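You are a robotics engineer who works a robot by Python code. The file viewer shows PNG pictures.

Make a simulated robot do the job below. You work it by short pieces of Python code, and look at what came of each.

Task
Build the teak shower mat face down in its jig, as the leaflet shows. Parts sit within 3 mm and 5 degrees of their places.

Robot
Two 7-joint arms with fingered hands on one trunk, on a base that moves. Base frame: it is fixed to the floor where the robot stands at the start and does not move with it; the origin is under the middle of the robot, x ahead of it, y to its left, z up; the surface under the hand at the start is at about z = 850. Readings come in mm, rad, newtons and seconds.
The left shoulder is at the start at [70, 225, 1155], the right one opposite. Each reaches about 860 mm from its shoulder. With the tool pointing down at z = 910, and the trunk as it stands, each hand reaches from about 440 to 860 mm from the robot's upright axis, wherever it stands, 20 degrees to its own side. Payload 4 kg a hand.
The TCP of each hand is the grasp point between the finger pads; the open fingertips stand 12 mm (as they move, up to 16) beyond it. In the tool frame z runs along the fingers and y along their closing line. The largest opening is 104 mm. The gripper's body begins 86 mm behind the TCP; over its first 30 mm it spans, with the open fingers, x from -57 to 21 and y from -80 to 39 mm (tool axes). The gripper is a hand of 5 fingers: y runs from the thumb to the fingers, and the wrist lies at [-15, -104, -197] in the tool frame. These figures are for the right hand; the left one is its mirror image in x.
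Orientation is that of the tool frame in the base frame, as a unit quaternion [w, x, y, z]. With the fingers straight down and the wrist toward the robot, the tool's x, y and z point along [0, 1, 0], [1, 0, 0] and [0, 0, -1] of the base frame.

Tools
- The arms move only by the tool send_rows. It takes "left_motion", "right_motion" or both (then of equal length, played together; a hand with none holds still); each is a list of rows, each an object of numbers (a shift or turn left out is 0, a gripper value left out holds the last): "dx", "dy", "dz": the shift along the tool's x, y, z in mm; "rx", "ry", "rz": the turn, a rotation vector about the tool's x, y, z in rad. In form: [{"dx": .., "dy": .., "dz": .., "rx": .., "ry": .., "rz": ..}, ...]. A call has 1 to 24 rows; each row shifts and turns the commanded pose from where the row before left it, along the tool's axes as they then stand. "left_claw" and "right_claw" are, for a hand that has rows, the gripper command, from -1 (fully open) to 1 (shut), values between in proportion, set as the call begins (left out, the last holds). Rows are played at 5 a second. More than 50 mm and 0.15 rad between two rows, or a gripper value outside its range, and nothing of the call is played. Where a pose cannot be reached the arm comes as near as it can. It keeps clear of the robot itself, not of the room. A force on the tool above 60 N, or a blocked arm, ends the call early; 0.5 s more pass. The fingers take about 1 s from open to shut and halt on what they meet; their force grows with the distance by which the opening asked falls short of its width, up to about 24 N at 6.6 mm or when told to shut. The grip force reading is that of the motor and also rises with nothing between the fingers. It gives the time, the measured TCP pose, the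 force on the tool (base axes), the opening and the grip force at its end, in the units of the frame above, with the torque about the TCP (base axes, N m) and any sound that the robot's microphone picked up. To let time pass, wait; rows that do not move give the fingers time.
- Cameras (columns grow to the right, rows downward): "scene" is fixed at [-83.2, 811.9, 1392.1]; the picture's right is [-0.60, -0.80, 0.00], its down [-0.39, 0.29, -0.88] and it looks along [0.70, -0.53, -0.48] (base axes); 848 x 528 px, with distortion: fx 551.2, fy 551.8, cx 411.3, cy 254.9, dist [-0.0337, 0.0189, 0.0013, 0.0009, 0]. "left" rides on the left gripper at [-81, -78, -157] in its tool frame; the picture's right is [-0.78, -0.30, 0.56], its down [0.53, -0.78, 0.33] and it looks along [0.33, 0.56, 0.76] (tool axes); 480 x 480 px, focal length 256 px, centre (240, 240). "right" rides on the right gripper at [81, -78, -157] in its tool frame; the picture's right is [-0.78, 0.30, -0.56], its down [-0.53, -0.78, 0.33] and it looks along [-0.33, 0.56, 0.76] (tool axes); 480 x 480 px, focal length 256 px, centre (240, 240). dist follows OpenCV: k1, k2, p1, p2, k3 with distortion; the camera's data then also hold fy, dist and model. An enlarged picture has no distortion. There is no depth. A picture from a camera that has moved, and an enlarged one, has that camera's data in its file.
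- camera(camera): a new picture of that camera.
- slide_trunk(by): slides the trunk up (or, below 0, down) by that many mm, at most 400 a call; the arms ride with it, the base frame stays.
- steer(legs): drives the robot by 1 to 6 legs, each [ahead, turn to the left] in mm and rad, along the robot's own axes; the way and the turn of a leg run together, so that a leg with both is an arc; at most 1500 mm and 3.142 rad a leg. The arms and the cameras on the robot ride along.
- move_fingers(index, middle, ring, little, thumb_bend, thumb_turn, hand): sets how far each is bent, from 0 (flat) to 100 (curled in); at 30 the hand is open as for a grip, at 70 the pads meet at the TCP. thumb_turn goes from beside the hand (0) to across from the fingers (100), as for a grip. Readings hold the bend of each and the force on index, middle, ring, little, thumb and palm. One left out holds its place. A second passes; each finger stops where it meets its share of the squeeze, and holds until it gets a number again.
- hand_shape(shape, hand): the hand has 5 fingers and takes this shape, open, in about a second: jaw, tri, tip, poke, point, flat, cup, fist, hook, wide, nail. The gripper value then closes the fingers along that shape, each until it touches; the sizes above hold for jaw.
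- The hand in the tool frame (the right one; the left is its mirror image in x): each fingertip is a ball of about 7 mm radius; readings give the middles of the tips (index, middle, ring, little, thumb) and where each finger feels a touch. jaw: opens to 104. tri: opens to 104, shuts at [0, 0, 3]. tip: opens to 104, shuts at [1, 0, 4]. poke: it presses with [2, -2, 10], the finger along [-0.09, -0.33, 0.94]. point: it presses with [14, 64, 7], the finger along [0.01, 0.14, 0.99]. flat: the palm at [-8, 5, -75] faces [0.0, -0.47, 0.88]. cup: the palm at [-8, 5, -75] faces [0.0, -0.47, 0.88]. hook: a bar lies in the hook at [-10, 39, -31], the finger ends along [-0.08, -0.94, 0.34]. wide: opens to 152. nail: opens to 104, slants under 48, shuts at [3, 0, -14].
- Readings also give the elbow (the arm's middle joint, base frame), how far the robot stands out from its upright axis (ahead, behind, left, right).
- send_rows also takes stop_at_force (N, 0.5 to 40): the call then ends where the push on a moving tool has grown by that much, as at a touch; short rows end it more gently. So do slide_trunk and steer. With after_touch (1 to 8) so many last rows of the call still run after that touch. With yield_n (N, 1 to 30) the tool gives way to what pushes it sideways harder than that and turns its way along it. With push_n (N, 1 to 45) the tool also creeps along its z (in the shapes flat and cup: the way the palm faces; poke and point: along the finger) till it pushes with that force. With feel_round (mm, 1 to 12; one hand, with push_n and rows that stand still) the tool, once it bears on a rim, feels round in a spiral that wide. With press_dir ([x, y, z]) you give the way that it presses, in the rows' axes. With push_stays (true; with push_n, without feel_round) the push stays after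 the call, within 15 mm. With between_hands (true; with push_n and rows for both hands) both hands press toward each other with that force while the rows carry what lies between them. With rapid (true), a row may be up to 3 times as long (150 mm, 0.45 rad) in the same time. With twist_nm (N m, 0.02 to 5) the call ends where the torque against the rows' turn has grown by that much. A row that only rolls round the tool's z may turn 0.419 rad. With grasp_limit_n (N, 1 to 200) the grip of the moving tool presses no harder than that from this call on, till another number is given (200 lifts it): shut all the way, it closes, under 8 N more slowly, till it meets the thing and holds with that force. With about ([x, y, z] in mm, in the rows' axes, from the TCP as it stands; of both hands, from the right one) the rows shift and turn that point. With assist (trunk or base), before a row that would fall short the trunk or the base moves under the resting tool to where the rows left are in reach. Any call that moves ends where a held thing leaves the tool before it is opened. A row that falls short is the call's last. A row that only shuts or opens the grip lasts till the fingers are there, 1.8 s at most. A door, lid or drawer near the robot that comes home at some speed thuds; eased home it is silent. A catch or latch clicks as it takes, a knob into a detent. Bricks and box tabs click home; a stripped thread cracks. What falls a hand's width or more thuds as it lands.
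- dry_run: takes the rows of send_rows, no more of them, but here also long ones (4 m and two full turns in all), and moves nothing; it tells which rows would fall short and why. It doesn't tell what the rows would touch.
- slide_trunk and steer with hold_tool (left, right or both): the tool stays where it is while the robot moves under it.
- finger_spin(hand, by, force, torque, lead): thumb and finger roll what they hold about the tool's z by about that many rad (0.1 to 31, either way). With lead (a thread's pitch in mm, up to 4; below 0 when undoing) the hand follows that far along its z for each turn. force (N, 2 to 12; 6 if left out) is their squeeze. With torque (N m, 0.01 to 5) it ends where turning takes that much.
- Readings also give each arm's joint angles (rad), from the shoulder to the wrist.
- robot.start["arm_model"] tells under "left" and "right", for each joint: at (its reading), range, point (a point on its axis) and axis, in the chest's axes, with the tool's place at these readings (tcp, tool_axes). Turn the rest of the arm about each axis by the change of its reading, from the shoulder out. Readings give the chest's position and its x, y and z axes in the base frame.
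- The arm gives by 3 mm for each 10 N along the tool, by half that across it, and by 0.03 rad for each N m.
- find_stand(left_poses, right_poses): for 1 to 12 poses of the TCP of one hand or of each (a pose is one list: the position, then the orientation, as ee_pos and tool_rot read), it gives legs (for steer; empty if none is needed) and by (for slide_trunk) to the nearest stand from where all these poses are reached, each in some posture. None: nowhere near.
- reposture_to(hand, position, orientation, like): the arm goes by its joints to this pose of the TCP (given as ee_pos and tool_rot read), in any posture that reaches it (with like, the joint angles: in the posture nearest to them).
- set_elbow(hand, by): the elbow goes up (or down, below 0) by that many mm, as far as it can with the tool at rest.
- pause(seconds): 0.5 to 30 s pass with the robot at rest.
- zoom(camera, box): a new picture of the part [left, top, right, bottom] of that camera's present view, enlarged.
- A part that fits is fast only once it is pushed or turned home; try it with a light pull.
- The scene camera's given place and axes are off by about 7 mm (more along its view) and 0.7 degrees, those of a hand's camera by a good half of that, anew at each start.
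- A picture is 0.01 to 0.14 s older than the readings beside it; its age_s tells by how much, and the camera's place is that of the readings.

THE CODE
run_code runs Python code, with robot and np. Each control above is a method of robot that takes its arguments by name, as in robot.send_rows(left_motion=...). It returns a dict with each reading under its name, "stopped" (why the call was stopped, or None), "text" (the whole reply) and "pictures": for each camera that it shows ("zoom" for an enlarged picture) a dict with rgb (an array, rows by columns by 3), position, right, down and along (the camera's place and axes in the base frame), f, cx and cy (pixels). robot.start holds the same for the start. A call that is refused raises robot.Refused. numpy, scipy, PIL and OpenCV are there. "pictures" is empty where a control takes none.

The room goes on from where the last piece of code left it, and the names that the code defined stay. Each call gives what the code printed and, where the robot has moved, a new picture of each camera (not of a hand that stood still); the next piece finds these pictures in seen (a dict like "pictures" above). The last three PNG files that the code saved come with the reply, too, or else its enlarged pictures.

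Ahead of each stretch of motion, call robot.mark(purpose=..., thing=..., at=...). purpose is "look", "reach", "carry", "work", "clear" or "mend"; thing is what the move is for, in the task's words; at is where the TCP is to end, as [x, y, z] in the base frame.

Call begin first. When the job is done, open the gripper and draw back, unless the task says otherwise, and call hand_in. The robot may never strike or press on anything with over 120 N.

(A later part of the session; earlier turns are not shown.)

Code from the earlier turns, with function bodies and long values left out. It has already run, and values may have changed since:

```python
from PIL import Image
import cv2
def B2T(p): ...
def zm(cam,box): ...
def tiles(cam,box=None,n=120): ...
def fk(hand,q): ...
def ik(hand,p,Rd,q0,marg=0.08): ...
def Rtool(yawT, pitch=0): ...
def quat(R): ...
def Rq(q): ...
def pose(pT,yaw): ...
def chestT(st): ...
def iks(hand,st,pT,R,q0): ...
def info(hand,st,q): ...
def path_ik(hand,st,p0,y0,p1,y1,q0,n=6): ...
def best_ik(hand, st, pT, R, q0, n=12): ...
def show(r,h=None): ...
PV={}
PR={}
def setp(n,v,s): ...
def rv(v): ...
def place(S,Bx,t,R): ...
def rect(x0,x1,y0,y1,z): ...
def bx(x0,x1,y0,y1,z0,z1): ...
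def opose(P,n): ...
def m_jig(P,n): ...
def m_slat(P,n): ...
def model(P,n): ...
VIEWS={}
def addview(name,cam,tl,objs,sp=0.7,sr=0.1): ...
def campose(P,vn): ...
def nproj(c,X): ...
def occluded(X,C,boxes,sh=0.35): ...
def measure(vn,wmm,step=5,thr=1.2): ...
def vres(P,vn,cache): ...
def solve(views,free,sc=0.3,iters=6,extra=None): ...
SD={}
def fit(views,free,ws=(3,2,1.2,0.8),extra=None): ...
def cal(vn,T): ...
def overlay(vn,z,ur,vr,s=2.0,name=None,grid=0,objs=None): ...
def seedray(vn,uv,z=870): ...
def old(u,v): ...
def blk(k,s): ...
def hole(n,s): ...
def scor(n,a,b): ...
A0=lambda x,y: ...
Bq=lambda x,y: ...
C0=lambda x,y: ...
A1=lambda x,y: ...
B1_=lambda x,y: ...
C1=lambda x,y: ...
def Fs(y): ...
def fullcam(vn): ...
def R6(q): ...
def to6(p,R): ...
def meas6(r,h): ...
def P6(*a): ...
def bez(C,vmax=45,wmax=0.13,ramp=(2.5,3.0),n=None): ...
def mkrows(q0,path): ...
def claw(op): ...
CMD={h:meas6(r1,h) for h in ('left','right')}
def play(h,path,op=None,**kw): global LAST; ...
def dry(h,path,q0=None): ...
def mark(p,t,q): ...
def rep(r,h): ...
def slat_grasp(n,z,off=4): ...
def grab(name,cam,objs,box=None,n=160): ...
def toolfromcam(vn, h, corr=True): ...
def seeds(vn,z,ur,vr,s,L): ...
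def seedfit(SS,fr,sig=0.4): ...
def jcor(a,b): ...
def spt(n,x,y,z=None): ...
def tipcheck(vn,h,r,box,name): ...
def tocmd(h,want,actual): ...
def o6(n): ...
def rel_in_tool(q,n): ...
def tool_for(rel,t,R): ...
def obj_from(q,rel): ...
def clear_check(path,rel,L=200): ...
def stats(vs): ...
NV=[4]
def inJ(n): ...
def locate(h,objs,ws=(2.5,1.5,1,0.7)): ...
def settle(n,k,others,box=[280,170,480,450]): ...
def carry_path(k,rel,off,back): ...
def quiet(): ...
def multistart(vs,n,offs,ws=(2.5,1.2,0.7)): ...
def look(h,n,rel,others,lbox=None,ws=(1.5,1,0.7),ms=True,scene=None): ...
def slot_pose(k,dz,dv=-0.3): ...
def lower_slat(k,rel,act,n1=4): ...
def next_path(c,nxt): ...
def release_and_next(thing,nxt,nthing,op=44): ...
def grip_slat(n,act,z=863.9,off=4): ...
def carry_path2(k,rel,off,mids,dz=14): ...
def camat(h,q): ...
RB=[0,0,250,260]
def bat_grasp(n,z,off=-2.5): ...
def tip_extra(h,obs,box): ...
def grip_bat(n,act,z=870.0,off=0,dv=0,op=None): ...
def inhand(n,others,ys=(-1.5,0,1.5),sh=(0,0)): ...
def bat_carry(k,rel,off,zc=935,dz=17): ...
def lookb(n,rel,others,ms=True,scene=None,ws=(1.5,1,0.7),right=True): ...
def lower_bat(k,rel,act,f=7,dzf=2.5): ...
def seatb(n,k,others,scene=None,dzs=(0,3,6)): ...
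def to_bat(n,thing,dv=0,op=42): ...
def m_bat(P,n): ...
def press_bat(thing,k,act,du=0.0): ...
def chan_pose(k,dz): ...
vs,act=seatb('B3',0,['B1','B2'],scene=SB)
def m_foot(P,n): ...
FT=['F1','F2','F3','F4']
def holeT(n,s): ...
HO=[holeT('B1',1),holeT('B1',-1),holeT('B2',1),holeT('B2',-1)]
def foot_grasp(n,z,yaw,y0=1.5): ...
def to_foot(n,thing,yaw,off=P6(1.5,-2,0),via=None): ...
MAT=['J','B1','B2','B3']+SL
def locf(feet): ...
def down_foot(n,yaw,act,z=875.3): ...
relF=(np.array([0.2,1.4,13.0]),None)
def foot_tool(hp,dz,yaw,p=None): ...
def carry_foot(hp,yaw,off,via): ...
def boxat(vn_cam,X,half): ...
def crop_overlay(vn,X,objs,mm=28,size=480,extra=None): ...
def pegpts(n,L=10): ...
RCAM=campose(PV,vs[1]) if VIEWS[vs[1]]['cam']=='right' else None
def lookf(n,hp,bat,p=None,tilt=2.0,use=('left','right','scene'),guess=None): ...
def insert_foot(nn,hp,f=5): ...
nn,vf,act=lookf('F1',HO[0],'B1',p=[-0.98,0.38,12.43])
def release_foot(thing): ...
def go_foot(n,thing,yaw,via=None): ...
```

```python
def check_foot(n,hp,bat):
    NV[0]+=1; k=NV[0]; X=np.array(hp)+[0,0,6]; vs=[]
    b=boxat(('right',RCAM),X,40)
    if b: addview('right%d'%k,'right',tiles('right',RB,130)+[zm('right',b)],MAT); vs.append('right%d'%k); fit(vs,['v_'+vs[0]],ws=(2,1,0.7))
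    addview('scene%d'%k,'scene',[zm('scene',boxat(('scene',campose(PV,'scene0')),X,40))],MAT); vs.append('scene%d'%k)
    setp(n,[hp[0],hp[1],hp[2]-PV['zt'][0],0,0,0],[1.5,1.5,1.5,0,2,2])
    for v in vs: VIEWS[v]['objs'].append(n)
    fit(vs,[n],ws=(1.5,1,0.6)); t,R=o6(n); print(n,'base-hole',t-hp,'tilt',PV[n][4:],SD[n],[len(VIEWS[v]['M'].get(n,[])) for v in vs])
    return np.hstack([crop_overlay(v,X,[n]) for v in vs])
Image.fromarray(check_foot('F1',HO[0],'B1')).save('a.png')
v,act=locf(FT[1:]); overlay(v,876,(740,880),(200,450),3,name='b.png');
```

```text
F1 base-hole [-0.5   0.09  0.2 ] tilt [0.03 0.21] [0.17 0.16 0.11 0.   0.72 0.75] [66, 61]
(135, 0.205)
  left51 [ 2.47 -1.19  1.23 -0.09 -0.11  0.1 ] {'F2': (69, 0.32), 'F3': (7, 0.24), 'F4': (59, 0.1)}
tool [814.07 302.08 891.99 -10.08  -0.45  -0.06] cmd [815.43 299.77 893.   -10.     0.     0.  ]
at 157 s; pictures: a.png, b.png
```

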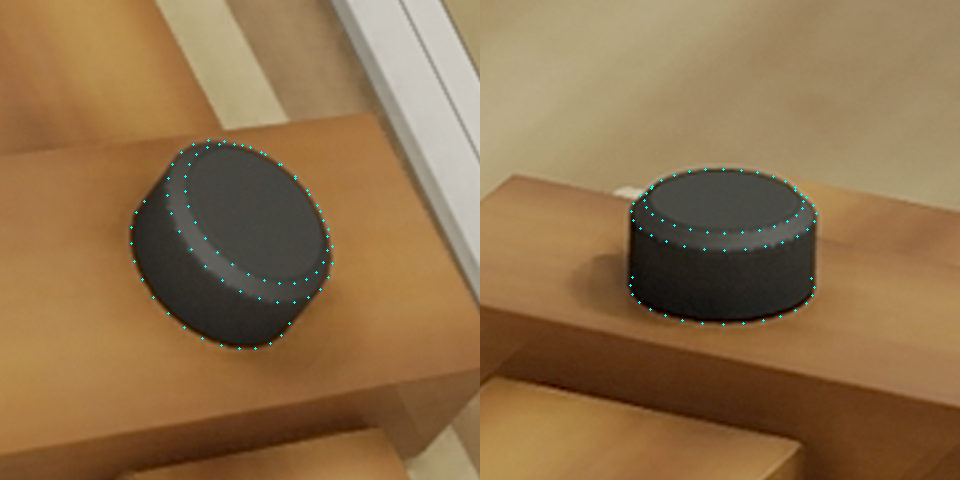

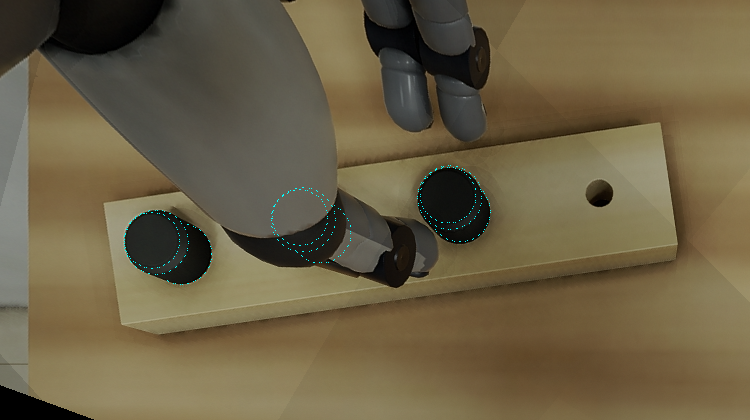

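```python
def refit_foot(n,v):
    setp(n,PV[n],[2,2,0.3,0,0,0]); print(fit([v],[n],ws=(1.2,0.7)),PV[n]); stats([v])
refit_foot('F2',v)
r=down_foot('F2',-10,act,z=875.6)
c=CMD['left'].copy()
r=play('left',[c+P6(0,0,0.3)]*2,op=0,grasp_limit_n=10); rep(r,'left')
v,act=locf(FT[1:]); refit_foot('F2',v); print(rel_in_tool(act,'F2')[0])
tipcheck(v,'left',r,[180,230,300,350],'a.png')
```

```text
(133, 0.136) [814.81 301.2   13.59   0.     0.     0.  ]
  left51 [ 2.47 -1.19  1.23 -0.09 -0.11  0.1 ] {'F2': (68, 0.15), 'F3': (6, 0.26), 'F4': (59, 0.1)}
left cmd [814.63 298.75 876.61  -9.92   0.45   0.06] 
   meas [812.55 301.27 876.4  -10.13   0.3   -0.2 ] F [0.08 0.18 2.8 ] M [-0.01 -0.02  0.01] 
   open 27.6 ff [1.6, 0.1, 0.1, 0.1, 0.0, 0.0] tips [[-8.1, 21.0, 3.8], [8.8, 21.0, 3.9], [25.0, -7.8, -55.3], [36.1, -7.6, -62.4], [-0.4, -22.3, 2.9]] t 158.3 None
    left joints allow a turn about the tool's z of: [0.524, -1.745]
left cmd [814.63 298.75 876.91  -9.92   0.45   0.06] 
   meas [810.85 301.16 875.7  -10.2    0.16  -0.02] F [ 0.1  -0.26  1.3 ] M [ 0.02 -0.02  0.01] 
   open 16.1 ff [4.1, 3.5, 0.0, 0.0, 7.1, 0.0] tips [[-8.7, 14.2, 4.2], [8.4, 14.8, 3.9], [25.2, -7.7, -57.9], [36.2, -7.9, -63.9], [0.2, -15.4, 2.8]] t 159.4 None
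    left joints allow a turn about the tool's z of: [0.524, -1.745]
(124, 0.131)
  left52 [ 2.42 -1.88  1.46 -0.05 -0.1   0.02] {'F2': (64, 0.23), 'F3': (2, 0.24), 'F4': (58, 0.07)}
tool [812.53 299.37 877.88 -10.13   0.19  -0.03] cmd [814.63 298.75 876.91  -9.92   0.45   0.06]
(124, 0.149) [814.48 301.33  13.59   0.     0.     0.  ]
  left52 [ 2.42 -1.88  1.46 -0.05 -0.1   0.02] {'F2': (64, 0.23), 'F3': (2, 0.24), 'F4': (58, 0.07)}
[ 2.24  1.57 13.34]
at 159 s; pictures: scene, left, a.png
```

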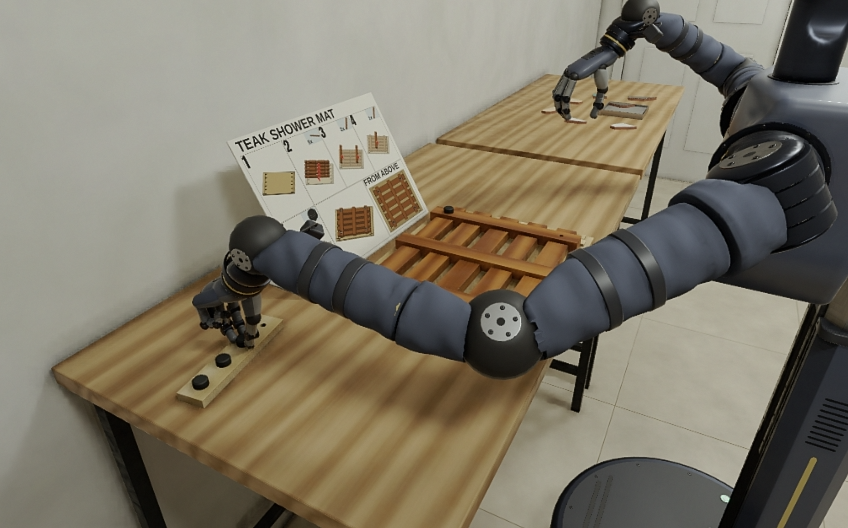

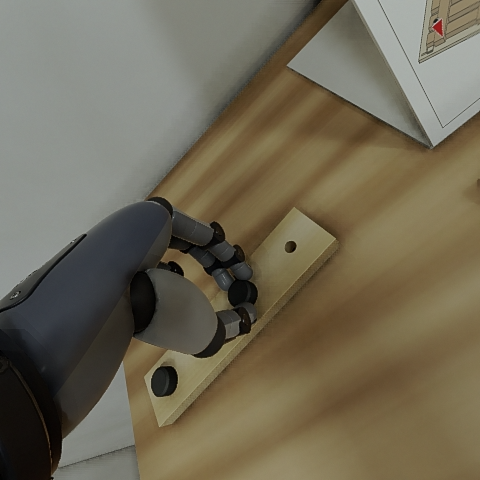

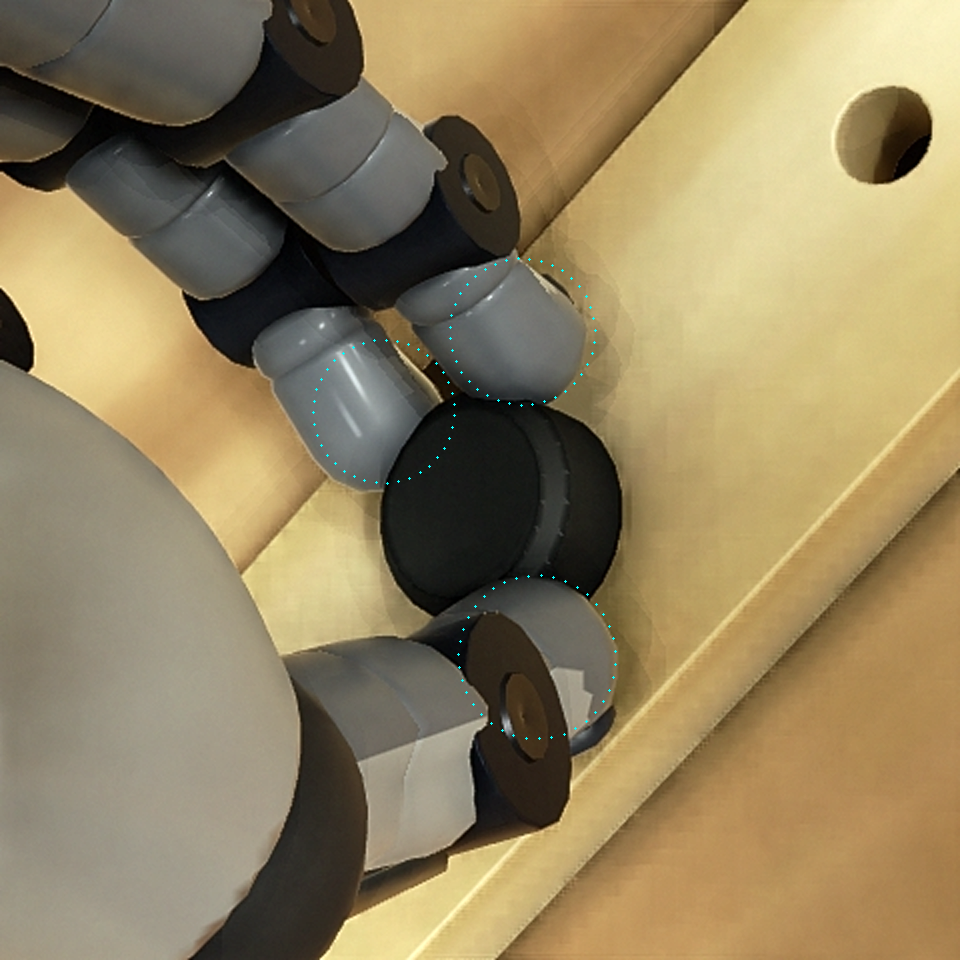

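```python
relF=(np.array([0.8,0.3,12.4]),None)
def lift_carry(thing,hp,yaw,off,via):
    mark('carry',thing,hp+[0,0,13]); c=CMD['left'].copy(); up=[c+P6(0,0,z) for z in (3,8,15)]
    CMD['left']=up[-1]; p=carry_foot(hp,yaw,off,via); CMD['left']=c
    return up+p
p=lift_carry('second foot',HO[1],-60,P6(2.3,-1.8,0),[P6(700,250,960,-25),P6(540,-80,960,-55)]); dry('left',p)
r=play('left',p); rep(r,'left')
```

```text
[[ 814.  806.  785.  758.  732.  708.  685.  663.  641.  620.  600.  580.  561.  542.  523.  505.  489.  477.  472.  472.  472.  472.]
 [ 299.  294.  275.  246.  216.  184.  151.  117.   83.   49.   14.  -21.  -56.  -92. -128. -164. -196. -221. -232. -233. -233. -233.]
 [ 899.  916.  933.  942.  948.  952.  954.  956.  958.  959.  959.  960.  960.  960.  960.  959.  956.  949.  934.  922.  918.  918.]
 [ -10.  -11.  -14.  -18.  -22.  -26.  -29.  -33.  -36.  -39.  -42.  -45.  -48.  -51.  -54.  -56.  -58.  -59.  -60.  -60.  -60.  -60.]]
25 every row is in reach
left fingertips at the last pose, as now bent (base frame): [[528.0, -35.0, 914.0], [539.0, -22.0, 914.0], [531.0, 5.0, 976.0], [537.0, 15.0, 982.0], [509.0, -10.0, 915.0]]
left cmd [ 471.7  -232.83  917.92  -60.      0.      0.  ] 
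   meas [ 468.27 -232.03  917.    -60.2    -0.46    0.11] F [-0.18  0.08  1.  ] M [0.02 0.   0.  ] 
   open 15.1 ff [4.2, 4.9, 0.0, 0.0, 8.8, 0.1] tips [[-8.7, 14.2, 4.2], [9.1, 13.5, 3.5], [25.2, -4.2, -66.1], [36.8, -6.1, -70.6], [-1.0, -14.5, 2.4]] t 164.8 None
    left joints allow a turn about the tool's z of: [3.665, -0.698]
at 165 s; pictures: scene, left
```

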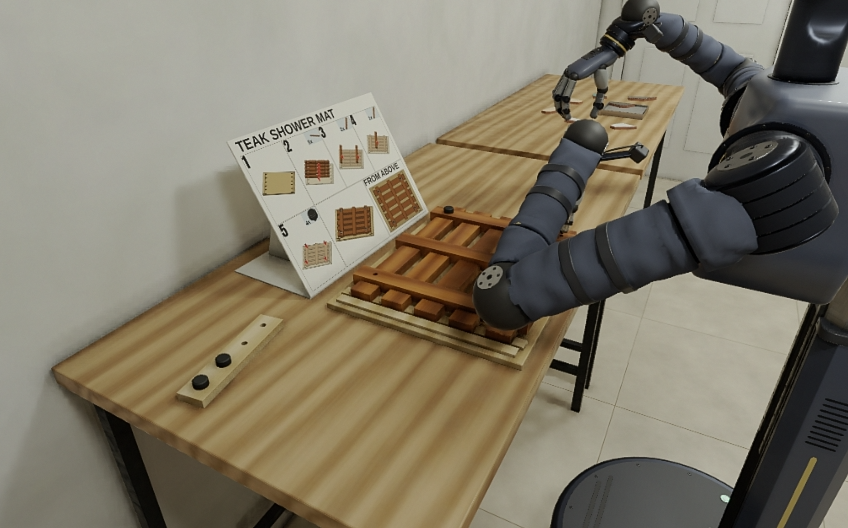

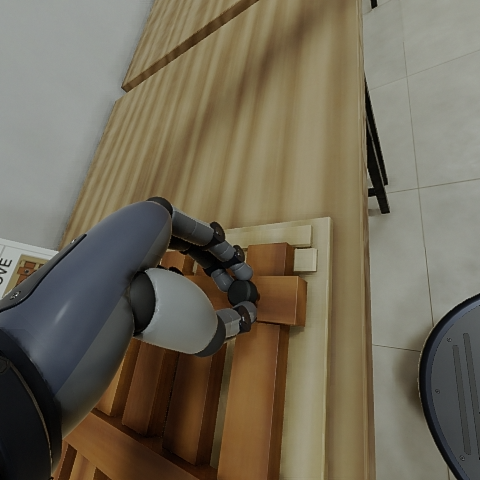

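```python
nn,vf,act=lookf('F2',HO[1],'B1')
```

```text
(1286, 0.104)
  left53 [ 0.22  1.23 -0.28  0.2  -0.04  0.11] {'B1': (48, 0.09), 'F2_53': (55, 0.11)}
  right53 [ 0.19  1.23  0.03  0.   -0.04 -0.08] {'B1': (105, 0.11), 'F2_53': (45, 0.13)}
  scene53 None {'B1': (16, 0.12), 'F2_53': (11, 0.14)}
pred [ 468.88 -229.87   54.85    0.      0.      0.  ] fit [ 469.74 -230.05   55.35    0.     -0.53    1.68] [0.19 0.22 0.24 0.   1.17 0.98] 
base-hole [-0.5   0.84 15.78] tip-hole [-0.8   0.75  5.78] 
tool [ 468.08 -229.95  918.22  -60.13   -0.31   -0.02] cmd [ 471.7  -232.83  917.92  -60.      0.      0.  ] rel [ 1.45  0.9  11.91]
at 165 s; pictures: a.png
```

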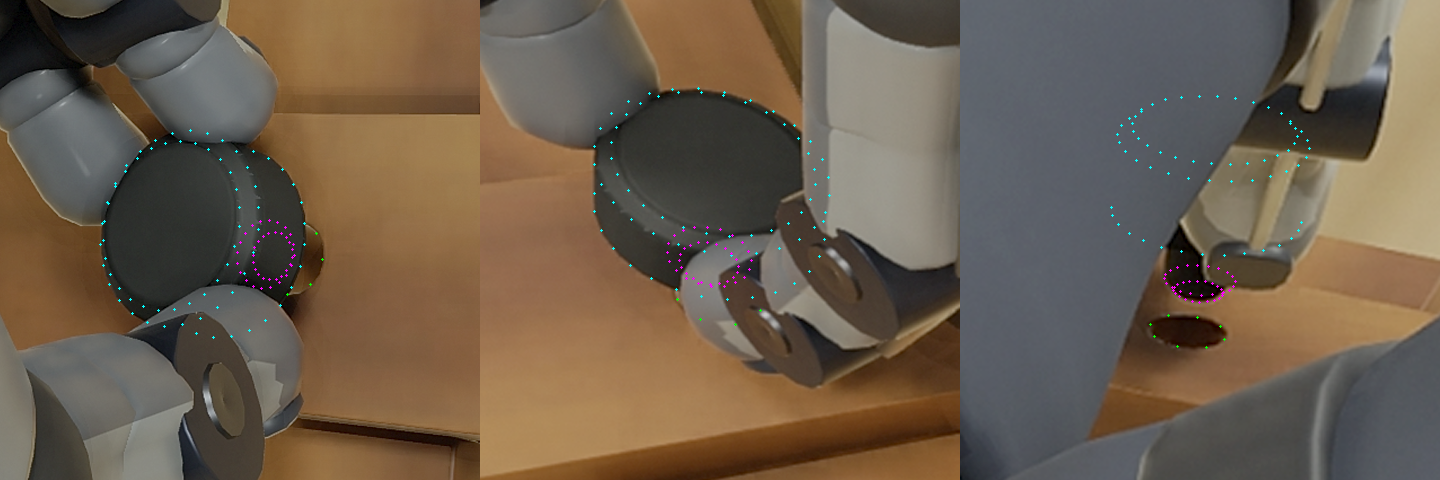

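```python
p_=rel_in_tool(act,nn)[0]
r=insert_foot(nn,HO[1])
nn,vf,act=lookf('F2',HO[1],'B1',p=p_)
```

```text
left cmd [ 472.37 -233.62  901.14  -60.      0.      0.  ] 
   meas [ 469.26 -232.04  901.1   -60.2    -0.46    0.11] F [ 0.19 -0.31  3.9 ] M [-0.01  0.01  0.  ] 
   open 15.1 ff [4.4, 5.2, 0.0, 0.1, 12.1, 0.0] tips [[-8.7, 14.2, 4.2], [9.1, 13.5, 3.5], [25.2, -4.2, -66.1], [36.8, -6.1, -70.6], [-1.0, -14.5, 2.4]] t 166.7 None
    left joints allow a turn about the tool's z of: [3.665, -2.094]
(1254, 0.123)
  left54 [-0.02  0.71 -0.03  0.06  0.02 -0.02] {'B1': (38, 0.18), 'F2_54': (55, 0.12)}
  right54 [ 0.24  1.34  0.12 -0.   -0.02 -0.08] {'B1': (103, 0.2), 'F2_54': (43, 0.14)}
  scene54 None {'B1': (11, 0.22), 'F2_54': (8, 0.07)}
pred [ 470.21 -231.74   39.83    0.      0.      0.  ] fit [ 470.21 -231.64   40.04    0.     -0.34    1.43] [0.2  0.23 0.27 0.   1.24 0.95] 
base-hole [-0.02 -0.75  0.47] tip-hole [-0.27 -0.81 -9.52] 
tool [ 468.52 -231.62  902.72  -60.13   -0.34   -0.09] cmd [ 472.37 -233.62  901.14  -60.      0.      0.  ] rel [ 1.53  0.84 11.72]
at 167 s; pictures: scene, left, a.png
```

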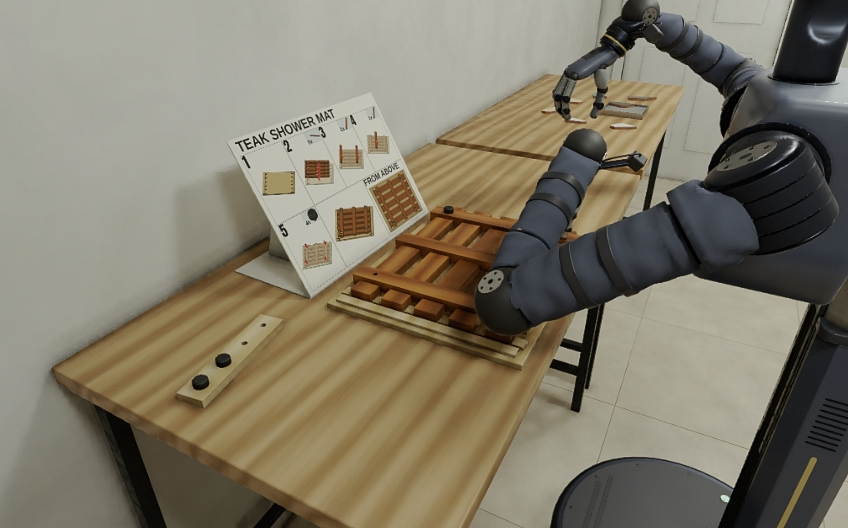

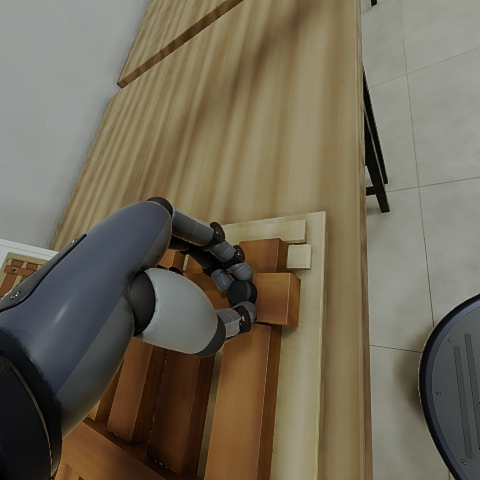

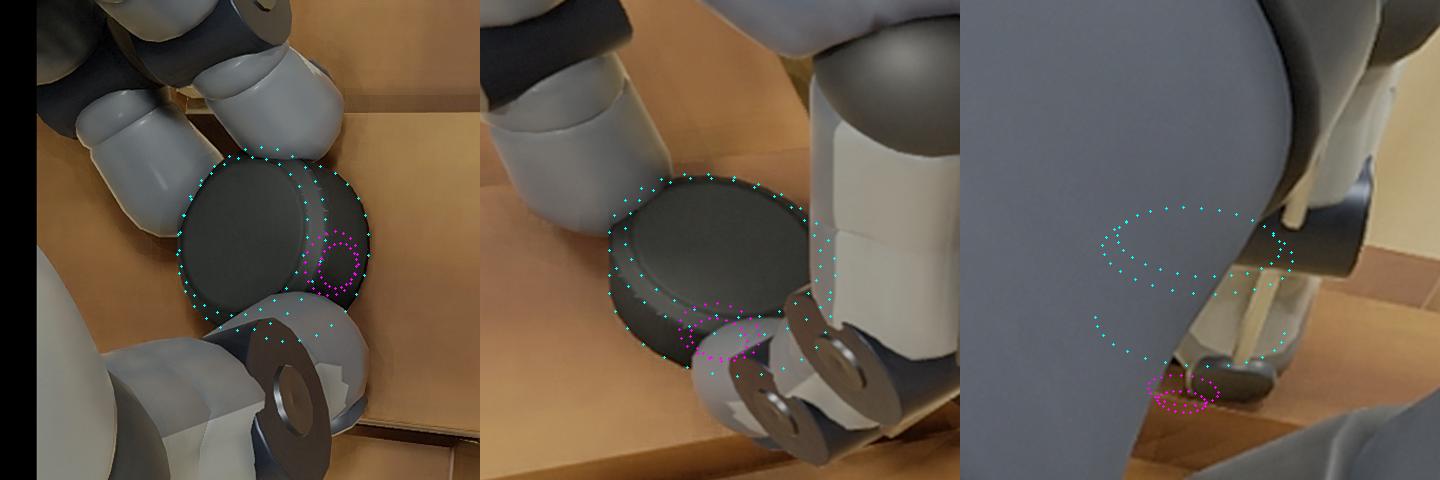

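```python
def release_foot(thing):
    c=CMD['left'].copy(); mark('clear',thing,c+P6(0,0,30))
    r=play('left',[c+P6(0,0,1.0),c+P6(0,0,1.8)],op=28); rep(r,'left'); return r
r=release_foot('second foot')
r=go_foot('F3','third foot',-5,via=P6(660,130,955,-35))
```

```text
left cmd [ 472.37 -233.62  902.94  -60.      0.      0.  ] 
   meas [ 469.84 -232.19  903.2   -60.2    -0.46    0.11] F [-0.42  0.3   0.1 ] M [0.01 0.02 0.03] 
   open 24.6 ff [0.0, 0.3, 0.1, 0.0, 0.0, 0.0] tips [[-9.2, 19.2, 4.1], [9.3, 18.7, 3.6], [25.0, -5.2, -64.6], [37.5, -5.4, -70.0], [-0.1, -21.2, 2.4]] t 167.6 None
    left joints allow a turn about the tool's z of: [3.665, -2.094]
[[ 473.  480.  500.  520.  541.  562.  583.  604.  626.  648.  670.  693.  716.  739.  763.  784.  800.  807.  808.  808.  808.]
 [-233. -220. -181. -142. -103.  -64.  -25.   14.   53.   92.  130.  168.  206.  244.  281.  314.  338.  348.  349.  349.  349.]
 [ 924.  944.  953.  956.  957.  958.  957.  957.  956.  955.  954.  953.  951.  949.  945.  939.  928.  911.  897.  893.  893.]
 [ -60.  -59.  -56.  -54.  -51.  -48.  -44.  -41.  -38.  -34.  -31.  -27.  -23.  -18.  -14.  -10.   -6.   -5.   -5.   -5.   -5.]]
left cmd [807.89 349.15 893.    -5.     0.     0.  ] 
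   meas [803.35 349.54 890.7   -5.14  -0.39   0.15] F [ 0.28 -0.35 -0.6 ] M [-0.03 -0.01  0.04] 
   open 28.9 ff [0.0, 0.0, 0.0, 0.0, 0.0, 0.0] tips [[-8.7, 20.8, 3.6], [8.4, 21.2, 3.2], [25.3, -7.2, -55.2], [36.0, -9.3, -62.7], [0.0, -22.3, 2.3]] t 172.4 None
    left joints allow a turn about the tool's z of: [0.524, -1.745]
at 172 s; pictures: scene, left
```

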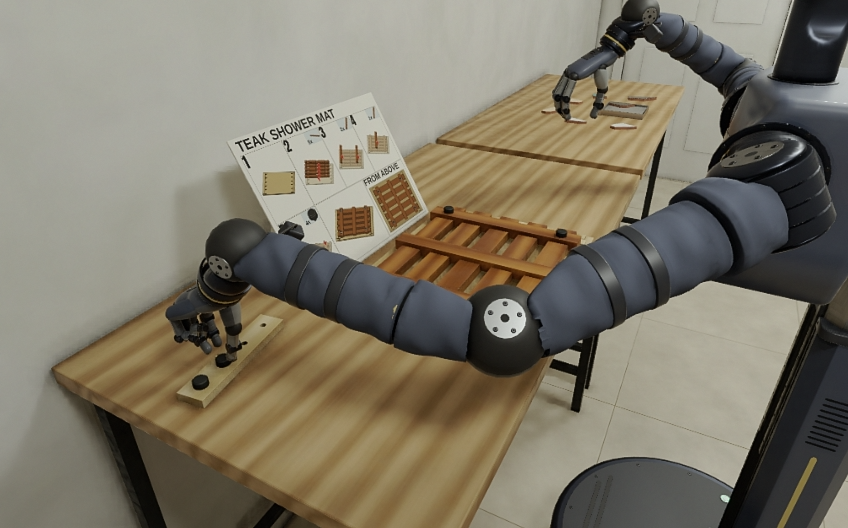

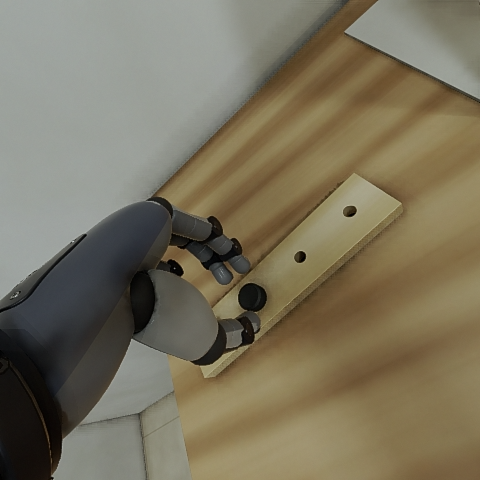

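```python
Image.fromarray(check_foot('F2',HO[1],'B1')).save('a.png')
NV[0]+=1; v=grab('scene%d'%NV[0],'scene',['F3','F4'],[175,335,260,405],80)
v,act=locf(FT[2:]); refit_foot('F3',v); overlay(v,876,(740,880),(200,450),3,name='b.png');
```

```text
F2 base-hole [ 0.4  -0.28  0.14] tilt [-0.16  0.28] [0.15 0.16 0.11 0.   0.77 0.87] [64, 62]
(72, 0.173)
  left57 [ 2.85 -1.49  0.4  -0.03 -0.1  -0.06] {'F3': (71, 0.18), 'F4': (1, 0.1)}
tool [806.53 348.57 892.14  -5.4   -0.35   0.12] cmd [807.89 349.15 893.    -5.     0.     0.  ]
(71, 0.154) [807.79 350.56  13.6    0.     0.     0.  ]
  left57 [ 2.85 -1.49  0.4  -0.03 -0.1  -0.06] {'F3': (70, 0.16), 'F4': (1, 0.11)}
at 172 s; pictures: a.png, b.png
```

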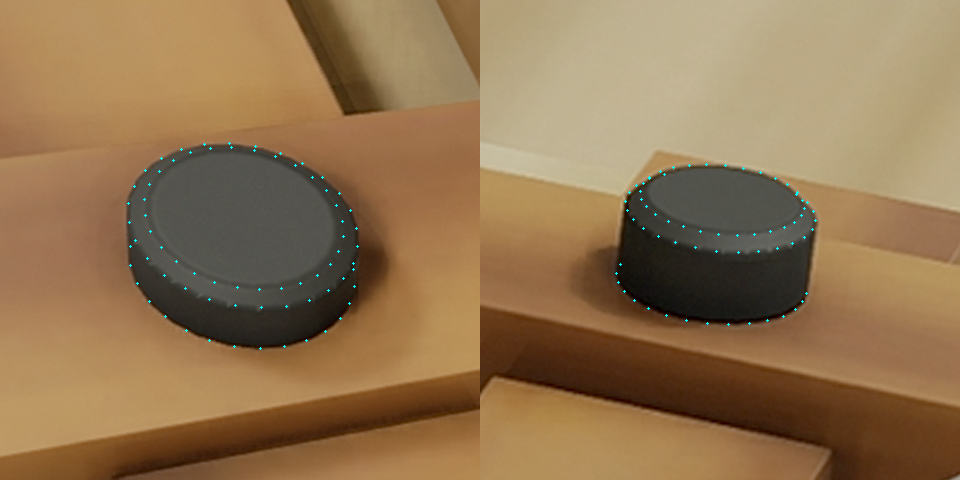

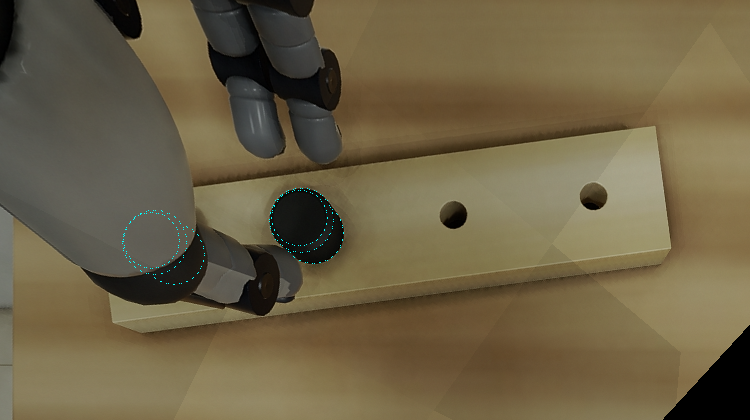

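```python
def foot_grasp(n,z,yaw,y0=0.8):
    f=PV[n]; q=P6(f[0],f[1],z,yaw); q[:3]-=R6(q)@[0,y0,0]; return q
r=down_foot('F3',-5,act,z=875.8)
c=CMD['left'].copy()
r=play('left',[c+P6(0,0,0.3)]*2,op=0,grasp_limit_n=10); rep(r,'left')
v,act=locf(FT[2:]); print(rel_in_tool(act,'F3')[0])
tipcheck(v,'left',r,[180,230,300,350],'a.png')
```

```text
left cmd [808.32 350.82 876.66  -4.6    0.35  -0.12] 
   meas [804.26 351.32 876.    -4.56  -0.03  -0.16] F [-0.11 -0.5   1.5 ] M [-0.04 -0.04  0.01] 
   open 28.8 ff [1.7, 0.0, 0.0, 0.1, 0.1, 0.0] tips [[-9.1, 20.7, 4.2], [8.4, 21.2, 3.2], [25.3, -7.2, -55.2], [36.0, -9.3, -62.7], [0.0, -22.3, 2.3]] t 174.1 None
    left joints allow a turn about the tool's z of: [0.349, -1.745]
left cmd [808.32 350.82 876.96  -4.6    0.35  -0.12] 
   meas [805.11 353.46 876.6   -4.63  -0.03  -0.16] F [0.3  0.42 2.  ] M [-0.02  0.02 -0.01] 
   open 13.5 ff [0.6, 0.9, 0.0, 0.0, 2.9, 0.0] tips [[-8.8, 15.2, 4.1], [8.9, 11.2, 4.0], [25.3, -7.2, -55.2], [36.0, -9.3, -62.7], [0.2, -17.8, 3.1]] t 175.0 None
    left joints allow a turn about the tool's z of: [0.524, -1.745]
(72, 0.176)
  left58 [ 2.48 -1.48  0.27 -0.03 -0.07 -0.06] {'F3': (68, 0.18), 'F4': (4, 0.19)}
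tool [808.3  352.14 877.75  -4.83   0.04  -0.16] cmd [808.32 350.82 876.96  -4.6    0.35  -0.12]
[-1.63 -0.41 13.2 ]
at 175 s; pictures: scene, left, a.png
```

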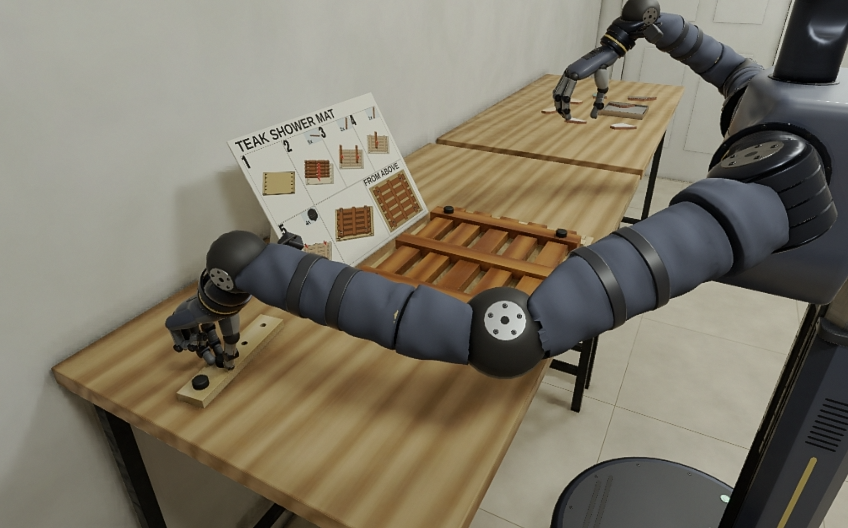

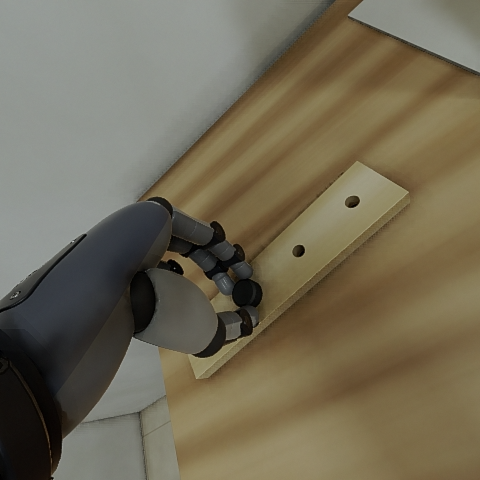

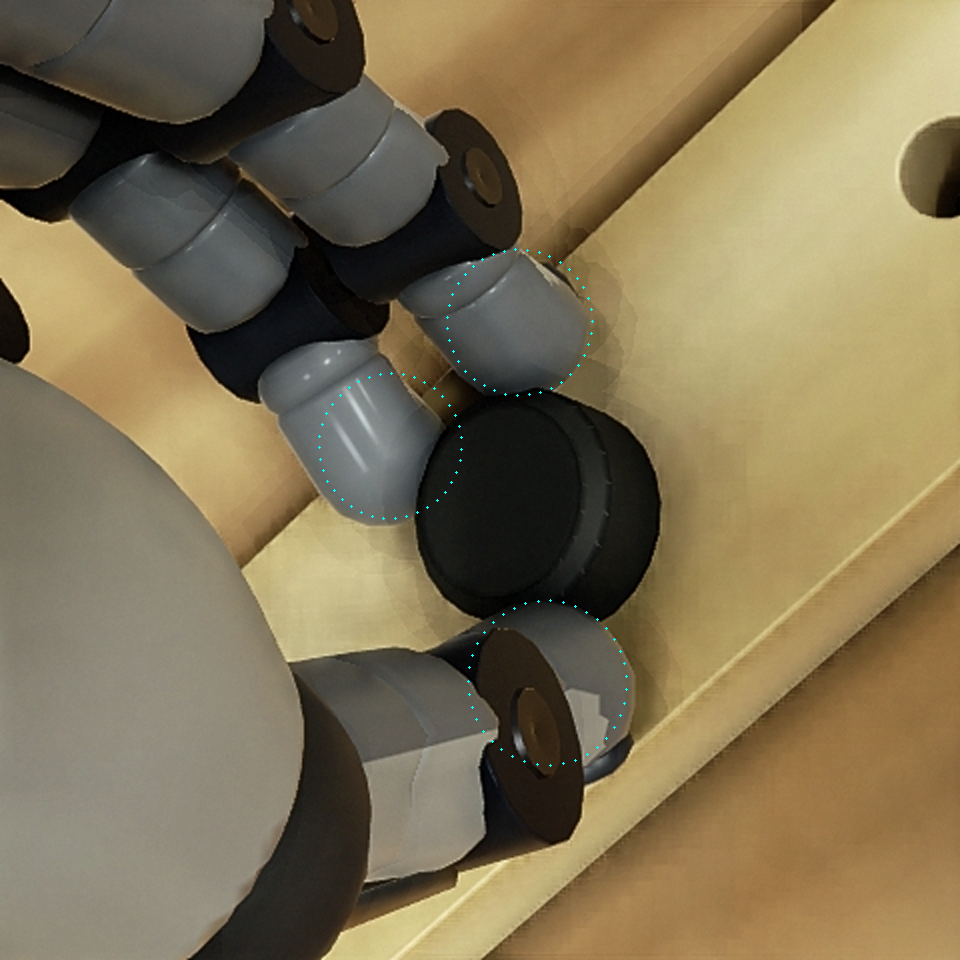

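```python
r=play('left',[CMD['left']]*2); rep(r,'left')
```

```text
left cmd [808.32 350.82 876.96  -4.6    0.35  -0.12] 
   meas [805.28 353.6  876.3   -4.63  -0.12  -0.23] F [-0.38  0.61  3.1 ] M [-0.    0.02  0.02] 
   open 12.6 ff [6.4, 3.3, 0.0, 0.1, 11.6, 0.1] tips [[-8.0, 14.1, 3.5], [8.7, 9.8, 3.0], [24.8, -6.8, -61.4], [36.1, -8.0, -67.7], [-0.1, -16.9, 3.5]] t 175.9 None
    left joints allow a turn about the tool's z of: [0.524, -1.745]
at 176 s; pictures: scene
```

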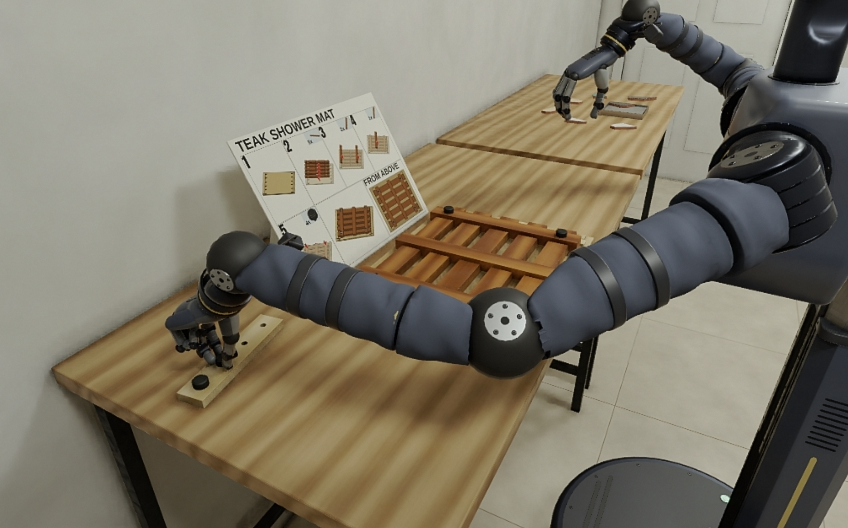

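```python
relF=(np.array([-2.0,-0.9,12.3]),None)
p=lift_carry('third foot',HO[2],-25,P6(3.0,-2.2,0),[P6(720,260,955,-15)]); dry('left',p)
r=play('left',p); rep(r,'left')
```

```text
[[808. 803. 789. 772. 759. 747. 738. 731. 727. 725. 724. 724. 724. 724.]
 [350. 344. 322. 289. 253. 216. 178. 140. 105.  79.  68.  67.  67.  67.]
 [898. 916. 934. 945. 951. 955. 957. 958. 956. 949. 933. 922. 918. 918.]
 [ -5.  -5.  -7. -10. -13. -16. -18. -21. -23. -24. -25. -25. -25. -25.]]
17 every row is in reach
left fingertips at the last pose, as now bent (base frame): [[644.0, 348.0, 913.0], [640.0, 367.0, 914.0], [623.0, 383.0, 979.0], [623.0, 394.0, 985.0], [614.0, 358.0, 914.0]]
left cmd [724.22  67.32 917.78 -25.     0.     0.  ] 
   meas [720.57  67.99 917.1  -24.91  -0.41   0.08] F [ 0.13  0.05 -0.8 ] M [ 0.01  0.02 -0.01] 
   open 13.0 ff [5.2, 1.7, 0.0, 0.1, 6.8, 0.1] tips [[-8.0, 14.1, 3.5], [8.7, 9.8, 3.0], [25.2, -3.2, -65.0], [37.1, -6.5, -69.3], [-0.1, -16.9, 3.5]] t 179.5 None
    left joints allow a turn about the tool's z of: [2.094, -3.142]
at 180 s; pictures: scene, left
```

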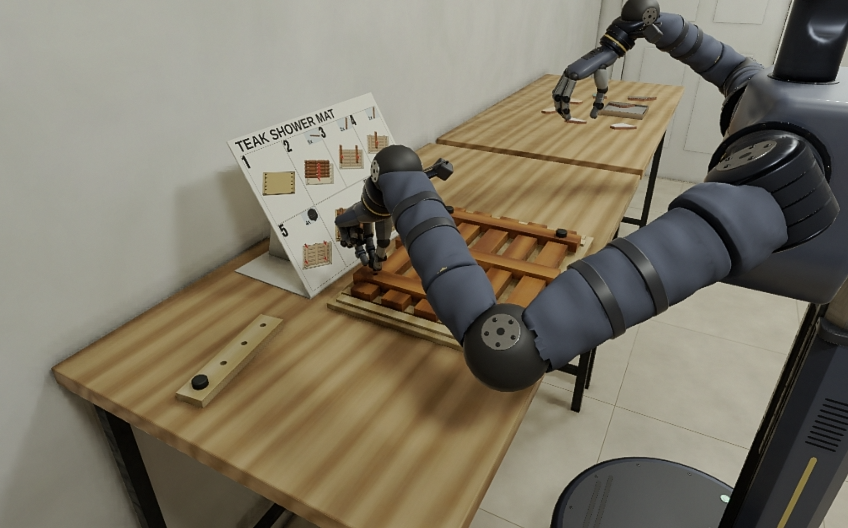

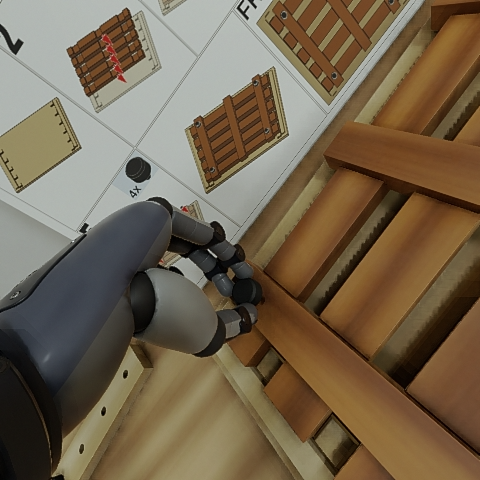

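```python
nn,vf,act=lookf('F3',HO[2],'B2')
```

```text
(1666, 0.113)
  left59 [ 0.87  0.18  0.07  0.01 -0.05  0.02] {'B2': (47, 0.13), 'F3_59': (63, 0.19)}
  right59 [-1.19 -0.27 -0.05 -0.1   0.03 -0.03] {'B2': (59, 0.13), 'F3_59': (58, 0.1)}
  scene59 None {'B2': (46, 0.06), 'F3_59': (33, 0.16)}
pred [719.89  67.34  55.36   0.     0.     0.  ] fit [720.78  66.46  55.52   0.    -0.25   0.36] [0.19 0.18 0.14 0.   0.73 0.8 ] 
base-hole [ 1.22 -1.63 16.  ] tip-hole [ 1.16 -1.67  6.  ] 
tool [721.62  68.82 918.63 -24.86  -0.33   0.06] cmd [724.22  67.32 917.78 -25.     0.     0.  ] rel [-2.42  0.25 12.18]
at 180 s; pictures: a.png
```

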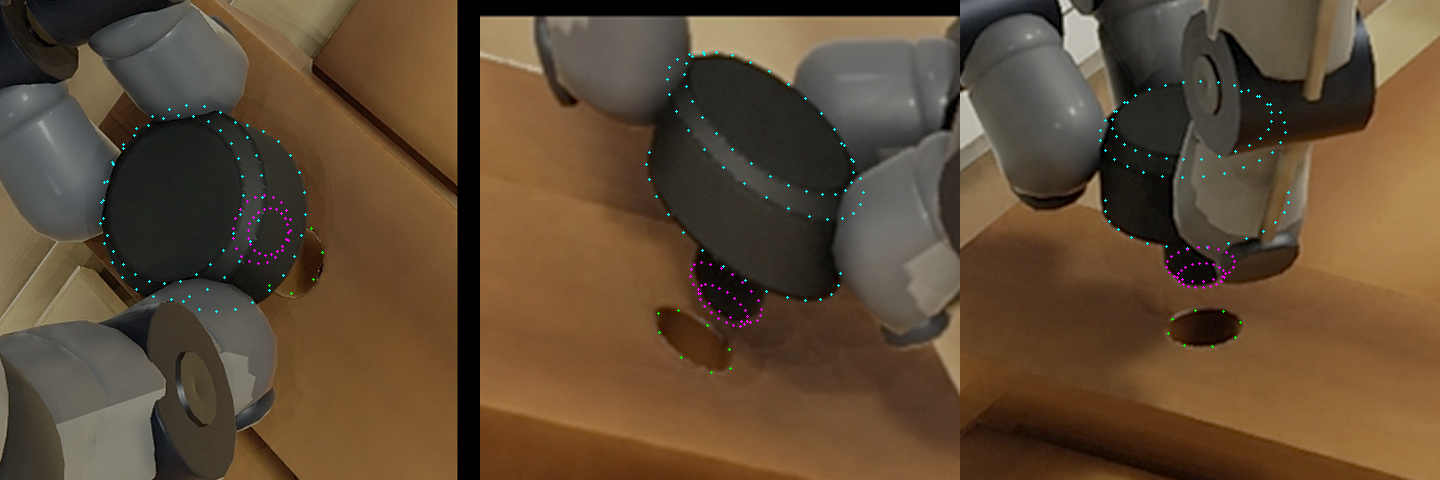

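```python
p_=rel_in_tool(act,nn)[0]
r=insert_foot(nn,HO[2])
nn,vf,act=lookf('F3',HO[2],'B2',p=p_)
```

```text
STOPPED stopped in row 8 (left hand): the force on the tool changed by as much as was asked; the commanded pose now lies on the row's line, as far along as the tool got
left cmd [723.04  68.98 900.78 -25.     0.     0.  ] 
   meas [720.45  70.9  901.4  -24.91  -0.41   0.08] F [-0.65  0.51  0.9 ] M [-0.02  0.03  0.  ] 
   open 13.1 ff [7.7, 2.1, 0.1, 0.1, 10.1, 0.0] tips [[-8.0, 14.1, 3.5], [8.7, 9.8, 3.0], [25.2, -3.2, -65.0], [37.1, -6.5, -69.3], [-0.1, -16.9, 3.5]] t 182.1 stopped in row 8 (left hand): the force on the tool changed by as much as was asked; the commanded pose now lies on the row's line, as far along as the tool got
    left joints allow a turn about the tool's z of: [2.094, -3.142]
    stopped in row 8 (left hand): the force on the tool changed by as much as was asked; the commanded pose now lies on the row's line, as far along as the tool got
(1599, 0.119)
  left60 [ 0.17 -0.16 -0.25  0.08 -0.1   0.1 ] {'B2': (37, 0.18), 'F3_60': (61, 0.16)}
  right60 [-1.2  -0.28 -0.1  -0.1   0.03 -0.03] {'B2': (46, 0.18), 'F3_60': (58, 0.09)}
  scene60 None {'B2': (36, 0.1), 'F3_60': (31, 0.32)}
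pred [719.42  68.76  39.77   0.     0.     0.  ] fit [719.25  68.54  40.05   0.     0.14   0.13] [0.21 0.2  0.17 0.   0.79 0.85] 
base-hole [-0.31  0.45  0.53] tip-hole [-0.33  0.47 -9.47] 
tool [720.28  71.1  902.9  -24.87  -0.38   0.08] cmd [723.04  68.98 901.7  -25.     0.     0.  ] rel [-2.68  0.16 11.92]
at 182 s; pictures: scene, left, a.png
```

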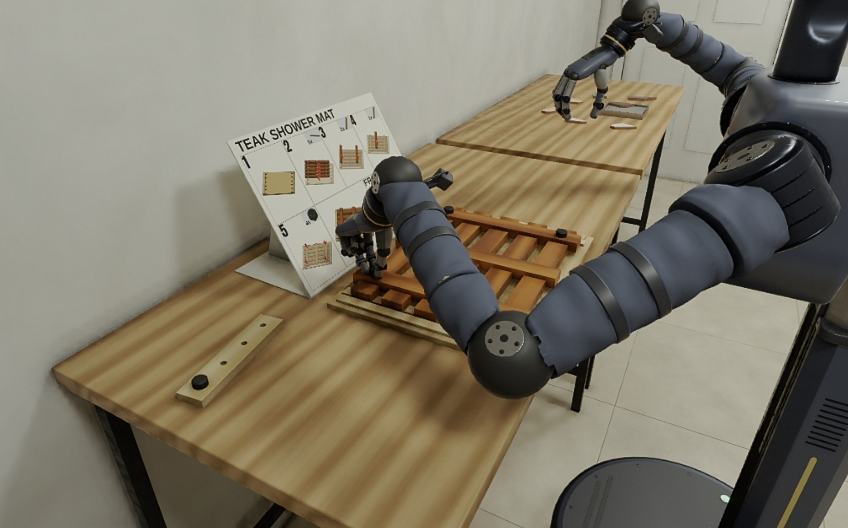

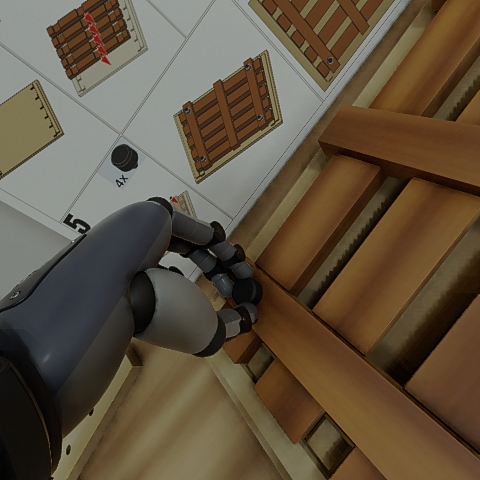

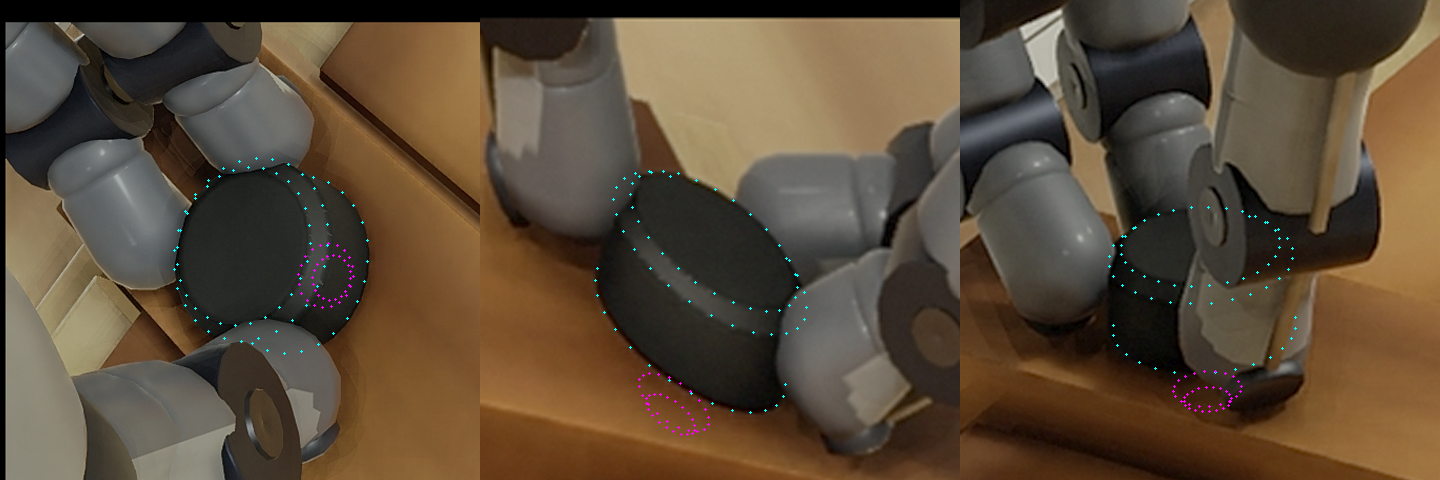

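```python
NV[0]+=1; v='scene%d'%NV[0]; addview(v,'scene',[zm('scene',[150,350,250,412])],['F4']); setp('F4',PV['F4'],[3,3,0.05,0,0,0]); print(fit([v],['F4'],ws=(2,1.2,0.7)),PV['F4'])
r=release_foot('third foot')
mark('reach','fourth foot',foot_grasp('F4',876,3)); c=CMD['left'].copy()
CMD['left']=c+P6(0,0,12); p=to_foot('F4','fourth foot',3,off=P6(2,-1.3,0.5),via=P6(735,240,950,-12)); CMD['left']=c
p=[c+P6(0,0,4),c+P6(0,0,12)]+p; dry('left',p)
r=play('left',p); rep(r,'left')
```

```text
(68, 0.083) [800.87 400.92  13.61   0.     0.     0.  ]
left cmd [723.04  68.98 903.5  -25.     0.     0.  ] 
   meas [720.65  69.39 905.   -24.91  -0.08  -0.24] F [-0.77 -0.75 -0.6 ] M [0.02 0.04 0.03] 
   open 26.3 ff [0.1, 0.1, 0.1, 0.0, 0.0, 0.0] tips [[-8.9, 21.6, 4.9], [8.9, 21.6, 4.2], [25.1, -5.8, -57.0], [38.0, -7.7, -62.9], [0.3, -22.2, 2.9]] t 183.8 None
    left joints allow a turn about the tool's z of: [2.094, -3.142]
[[723. 724. 728. 733. 740. 750. 761. 775. 788. 798. 802. 802. 802. 802.]
 [ 69.  79. 121. 163. 205. 247. 289. 329. 365. 390. 399. 400. 400. 400.]
 [924. 947. 955. 955. 954. 952. 950. 947. 941. 929. 911. 898. 894. 894.]
 [-25. -24. -21. -18. -14. -11.  -7.  -3.  -0.   2.   3.   3.   3.   3.]]
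16 every row is in reach
left fingertips at the last pose, as now bent (base frame): [[588.0, 694.0, 889.0], [580.0, 710.0, 889.0], [549.0, 712.0, 950.0], [542.0, 723.0, 956.0], [546.0, 683.0, 890.0]]
left cmd [802.07 399.58 893.5    3.     0.     0.  ] 
   meas [799.35 399.86 892.7    2.97  -0.47   0.11] F [0.54 0.96 0.1 ] M [0.   0.   0.02] 
   open 26.2 ff [0.0, 0.1, 0.0, 0.0, 0.1, 0.0] tips [[-8.9, 21.6, 4.9], [8.9, 21.6, 4.2], [25.1, -7.6, -54.6], [35.9, -8.1, -61.5], [0.3, -22.2, 2.9]] t 187.3 None
    left joints allow a turn about the tool's z of: [0.349, -1.396]
at 187 s; pictures: scene, left, 1537_zoom.png
```

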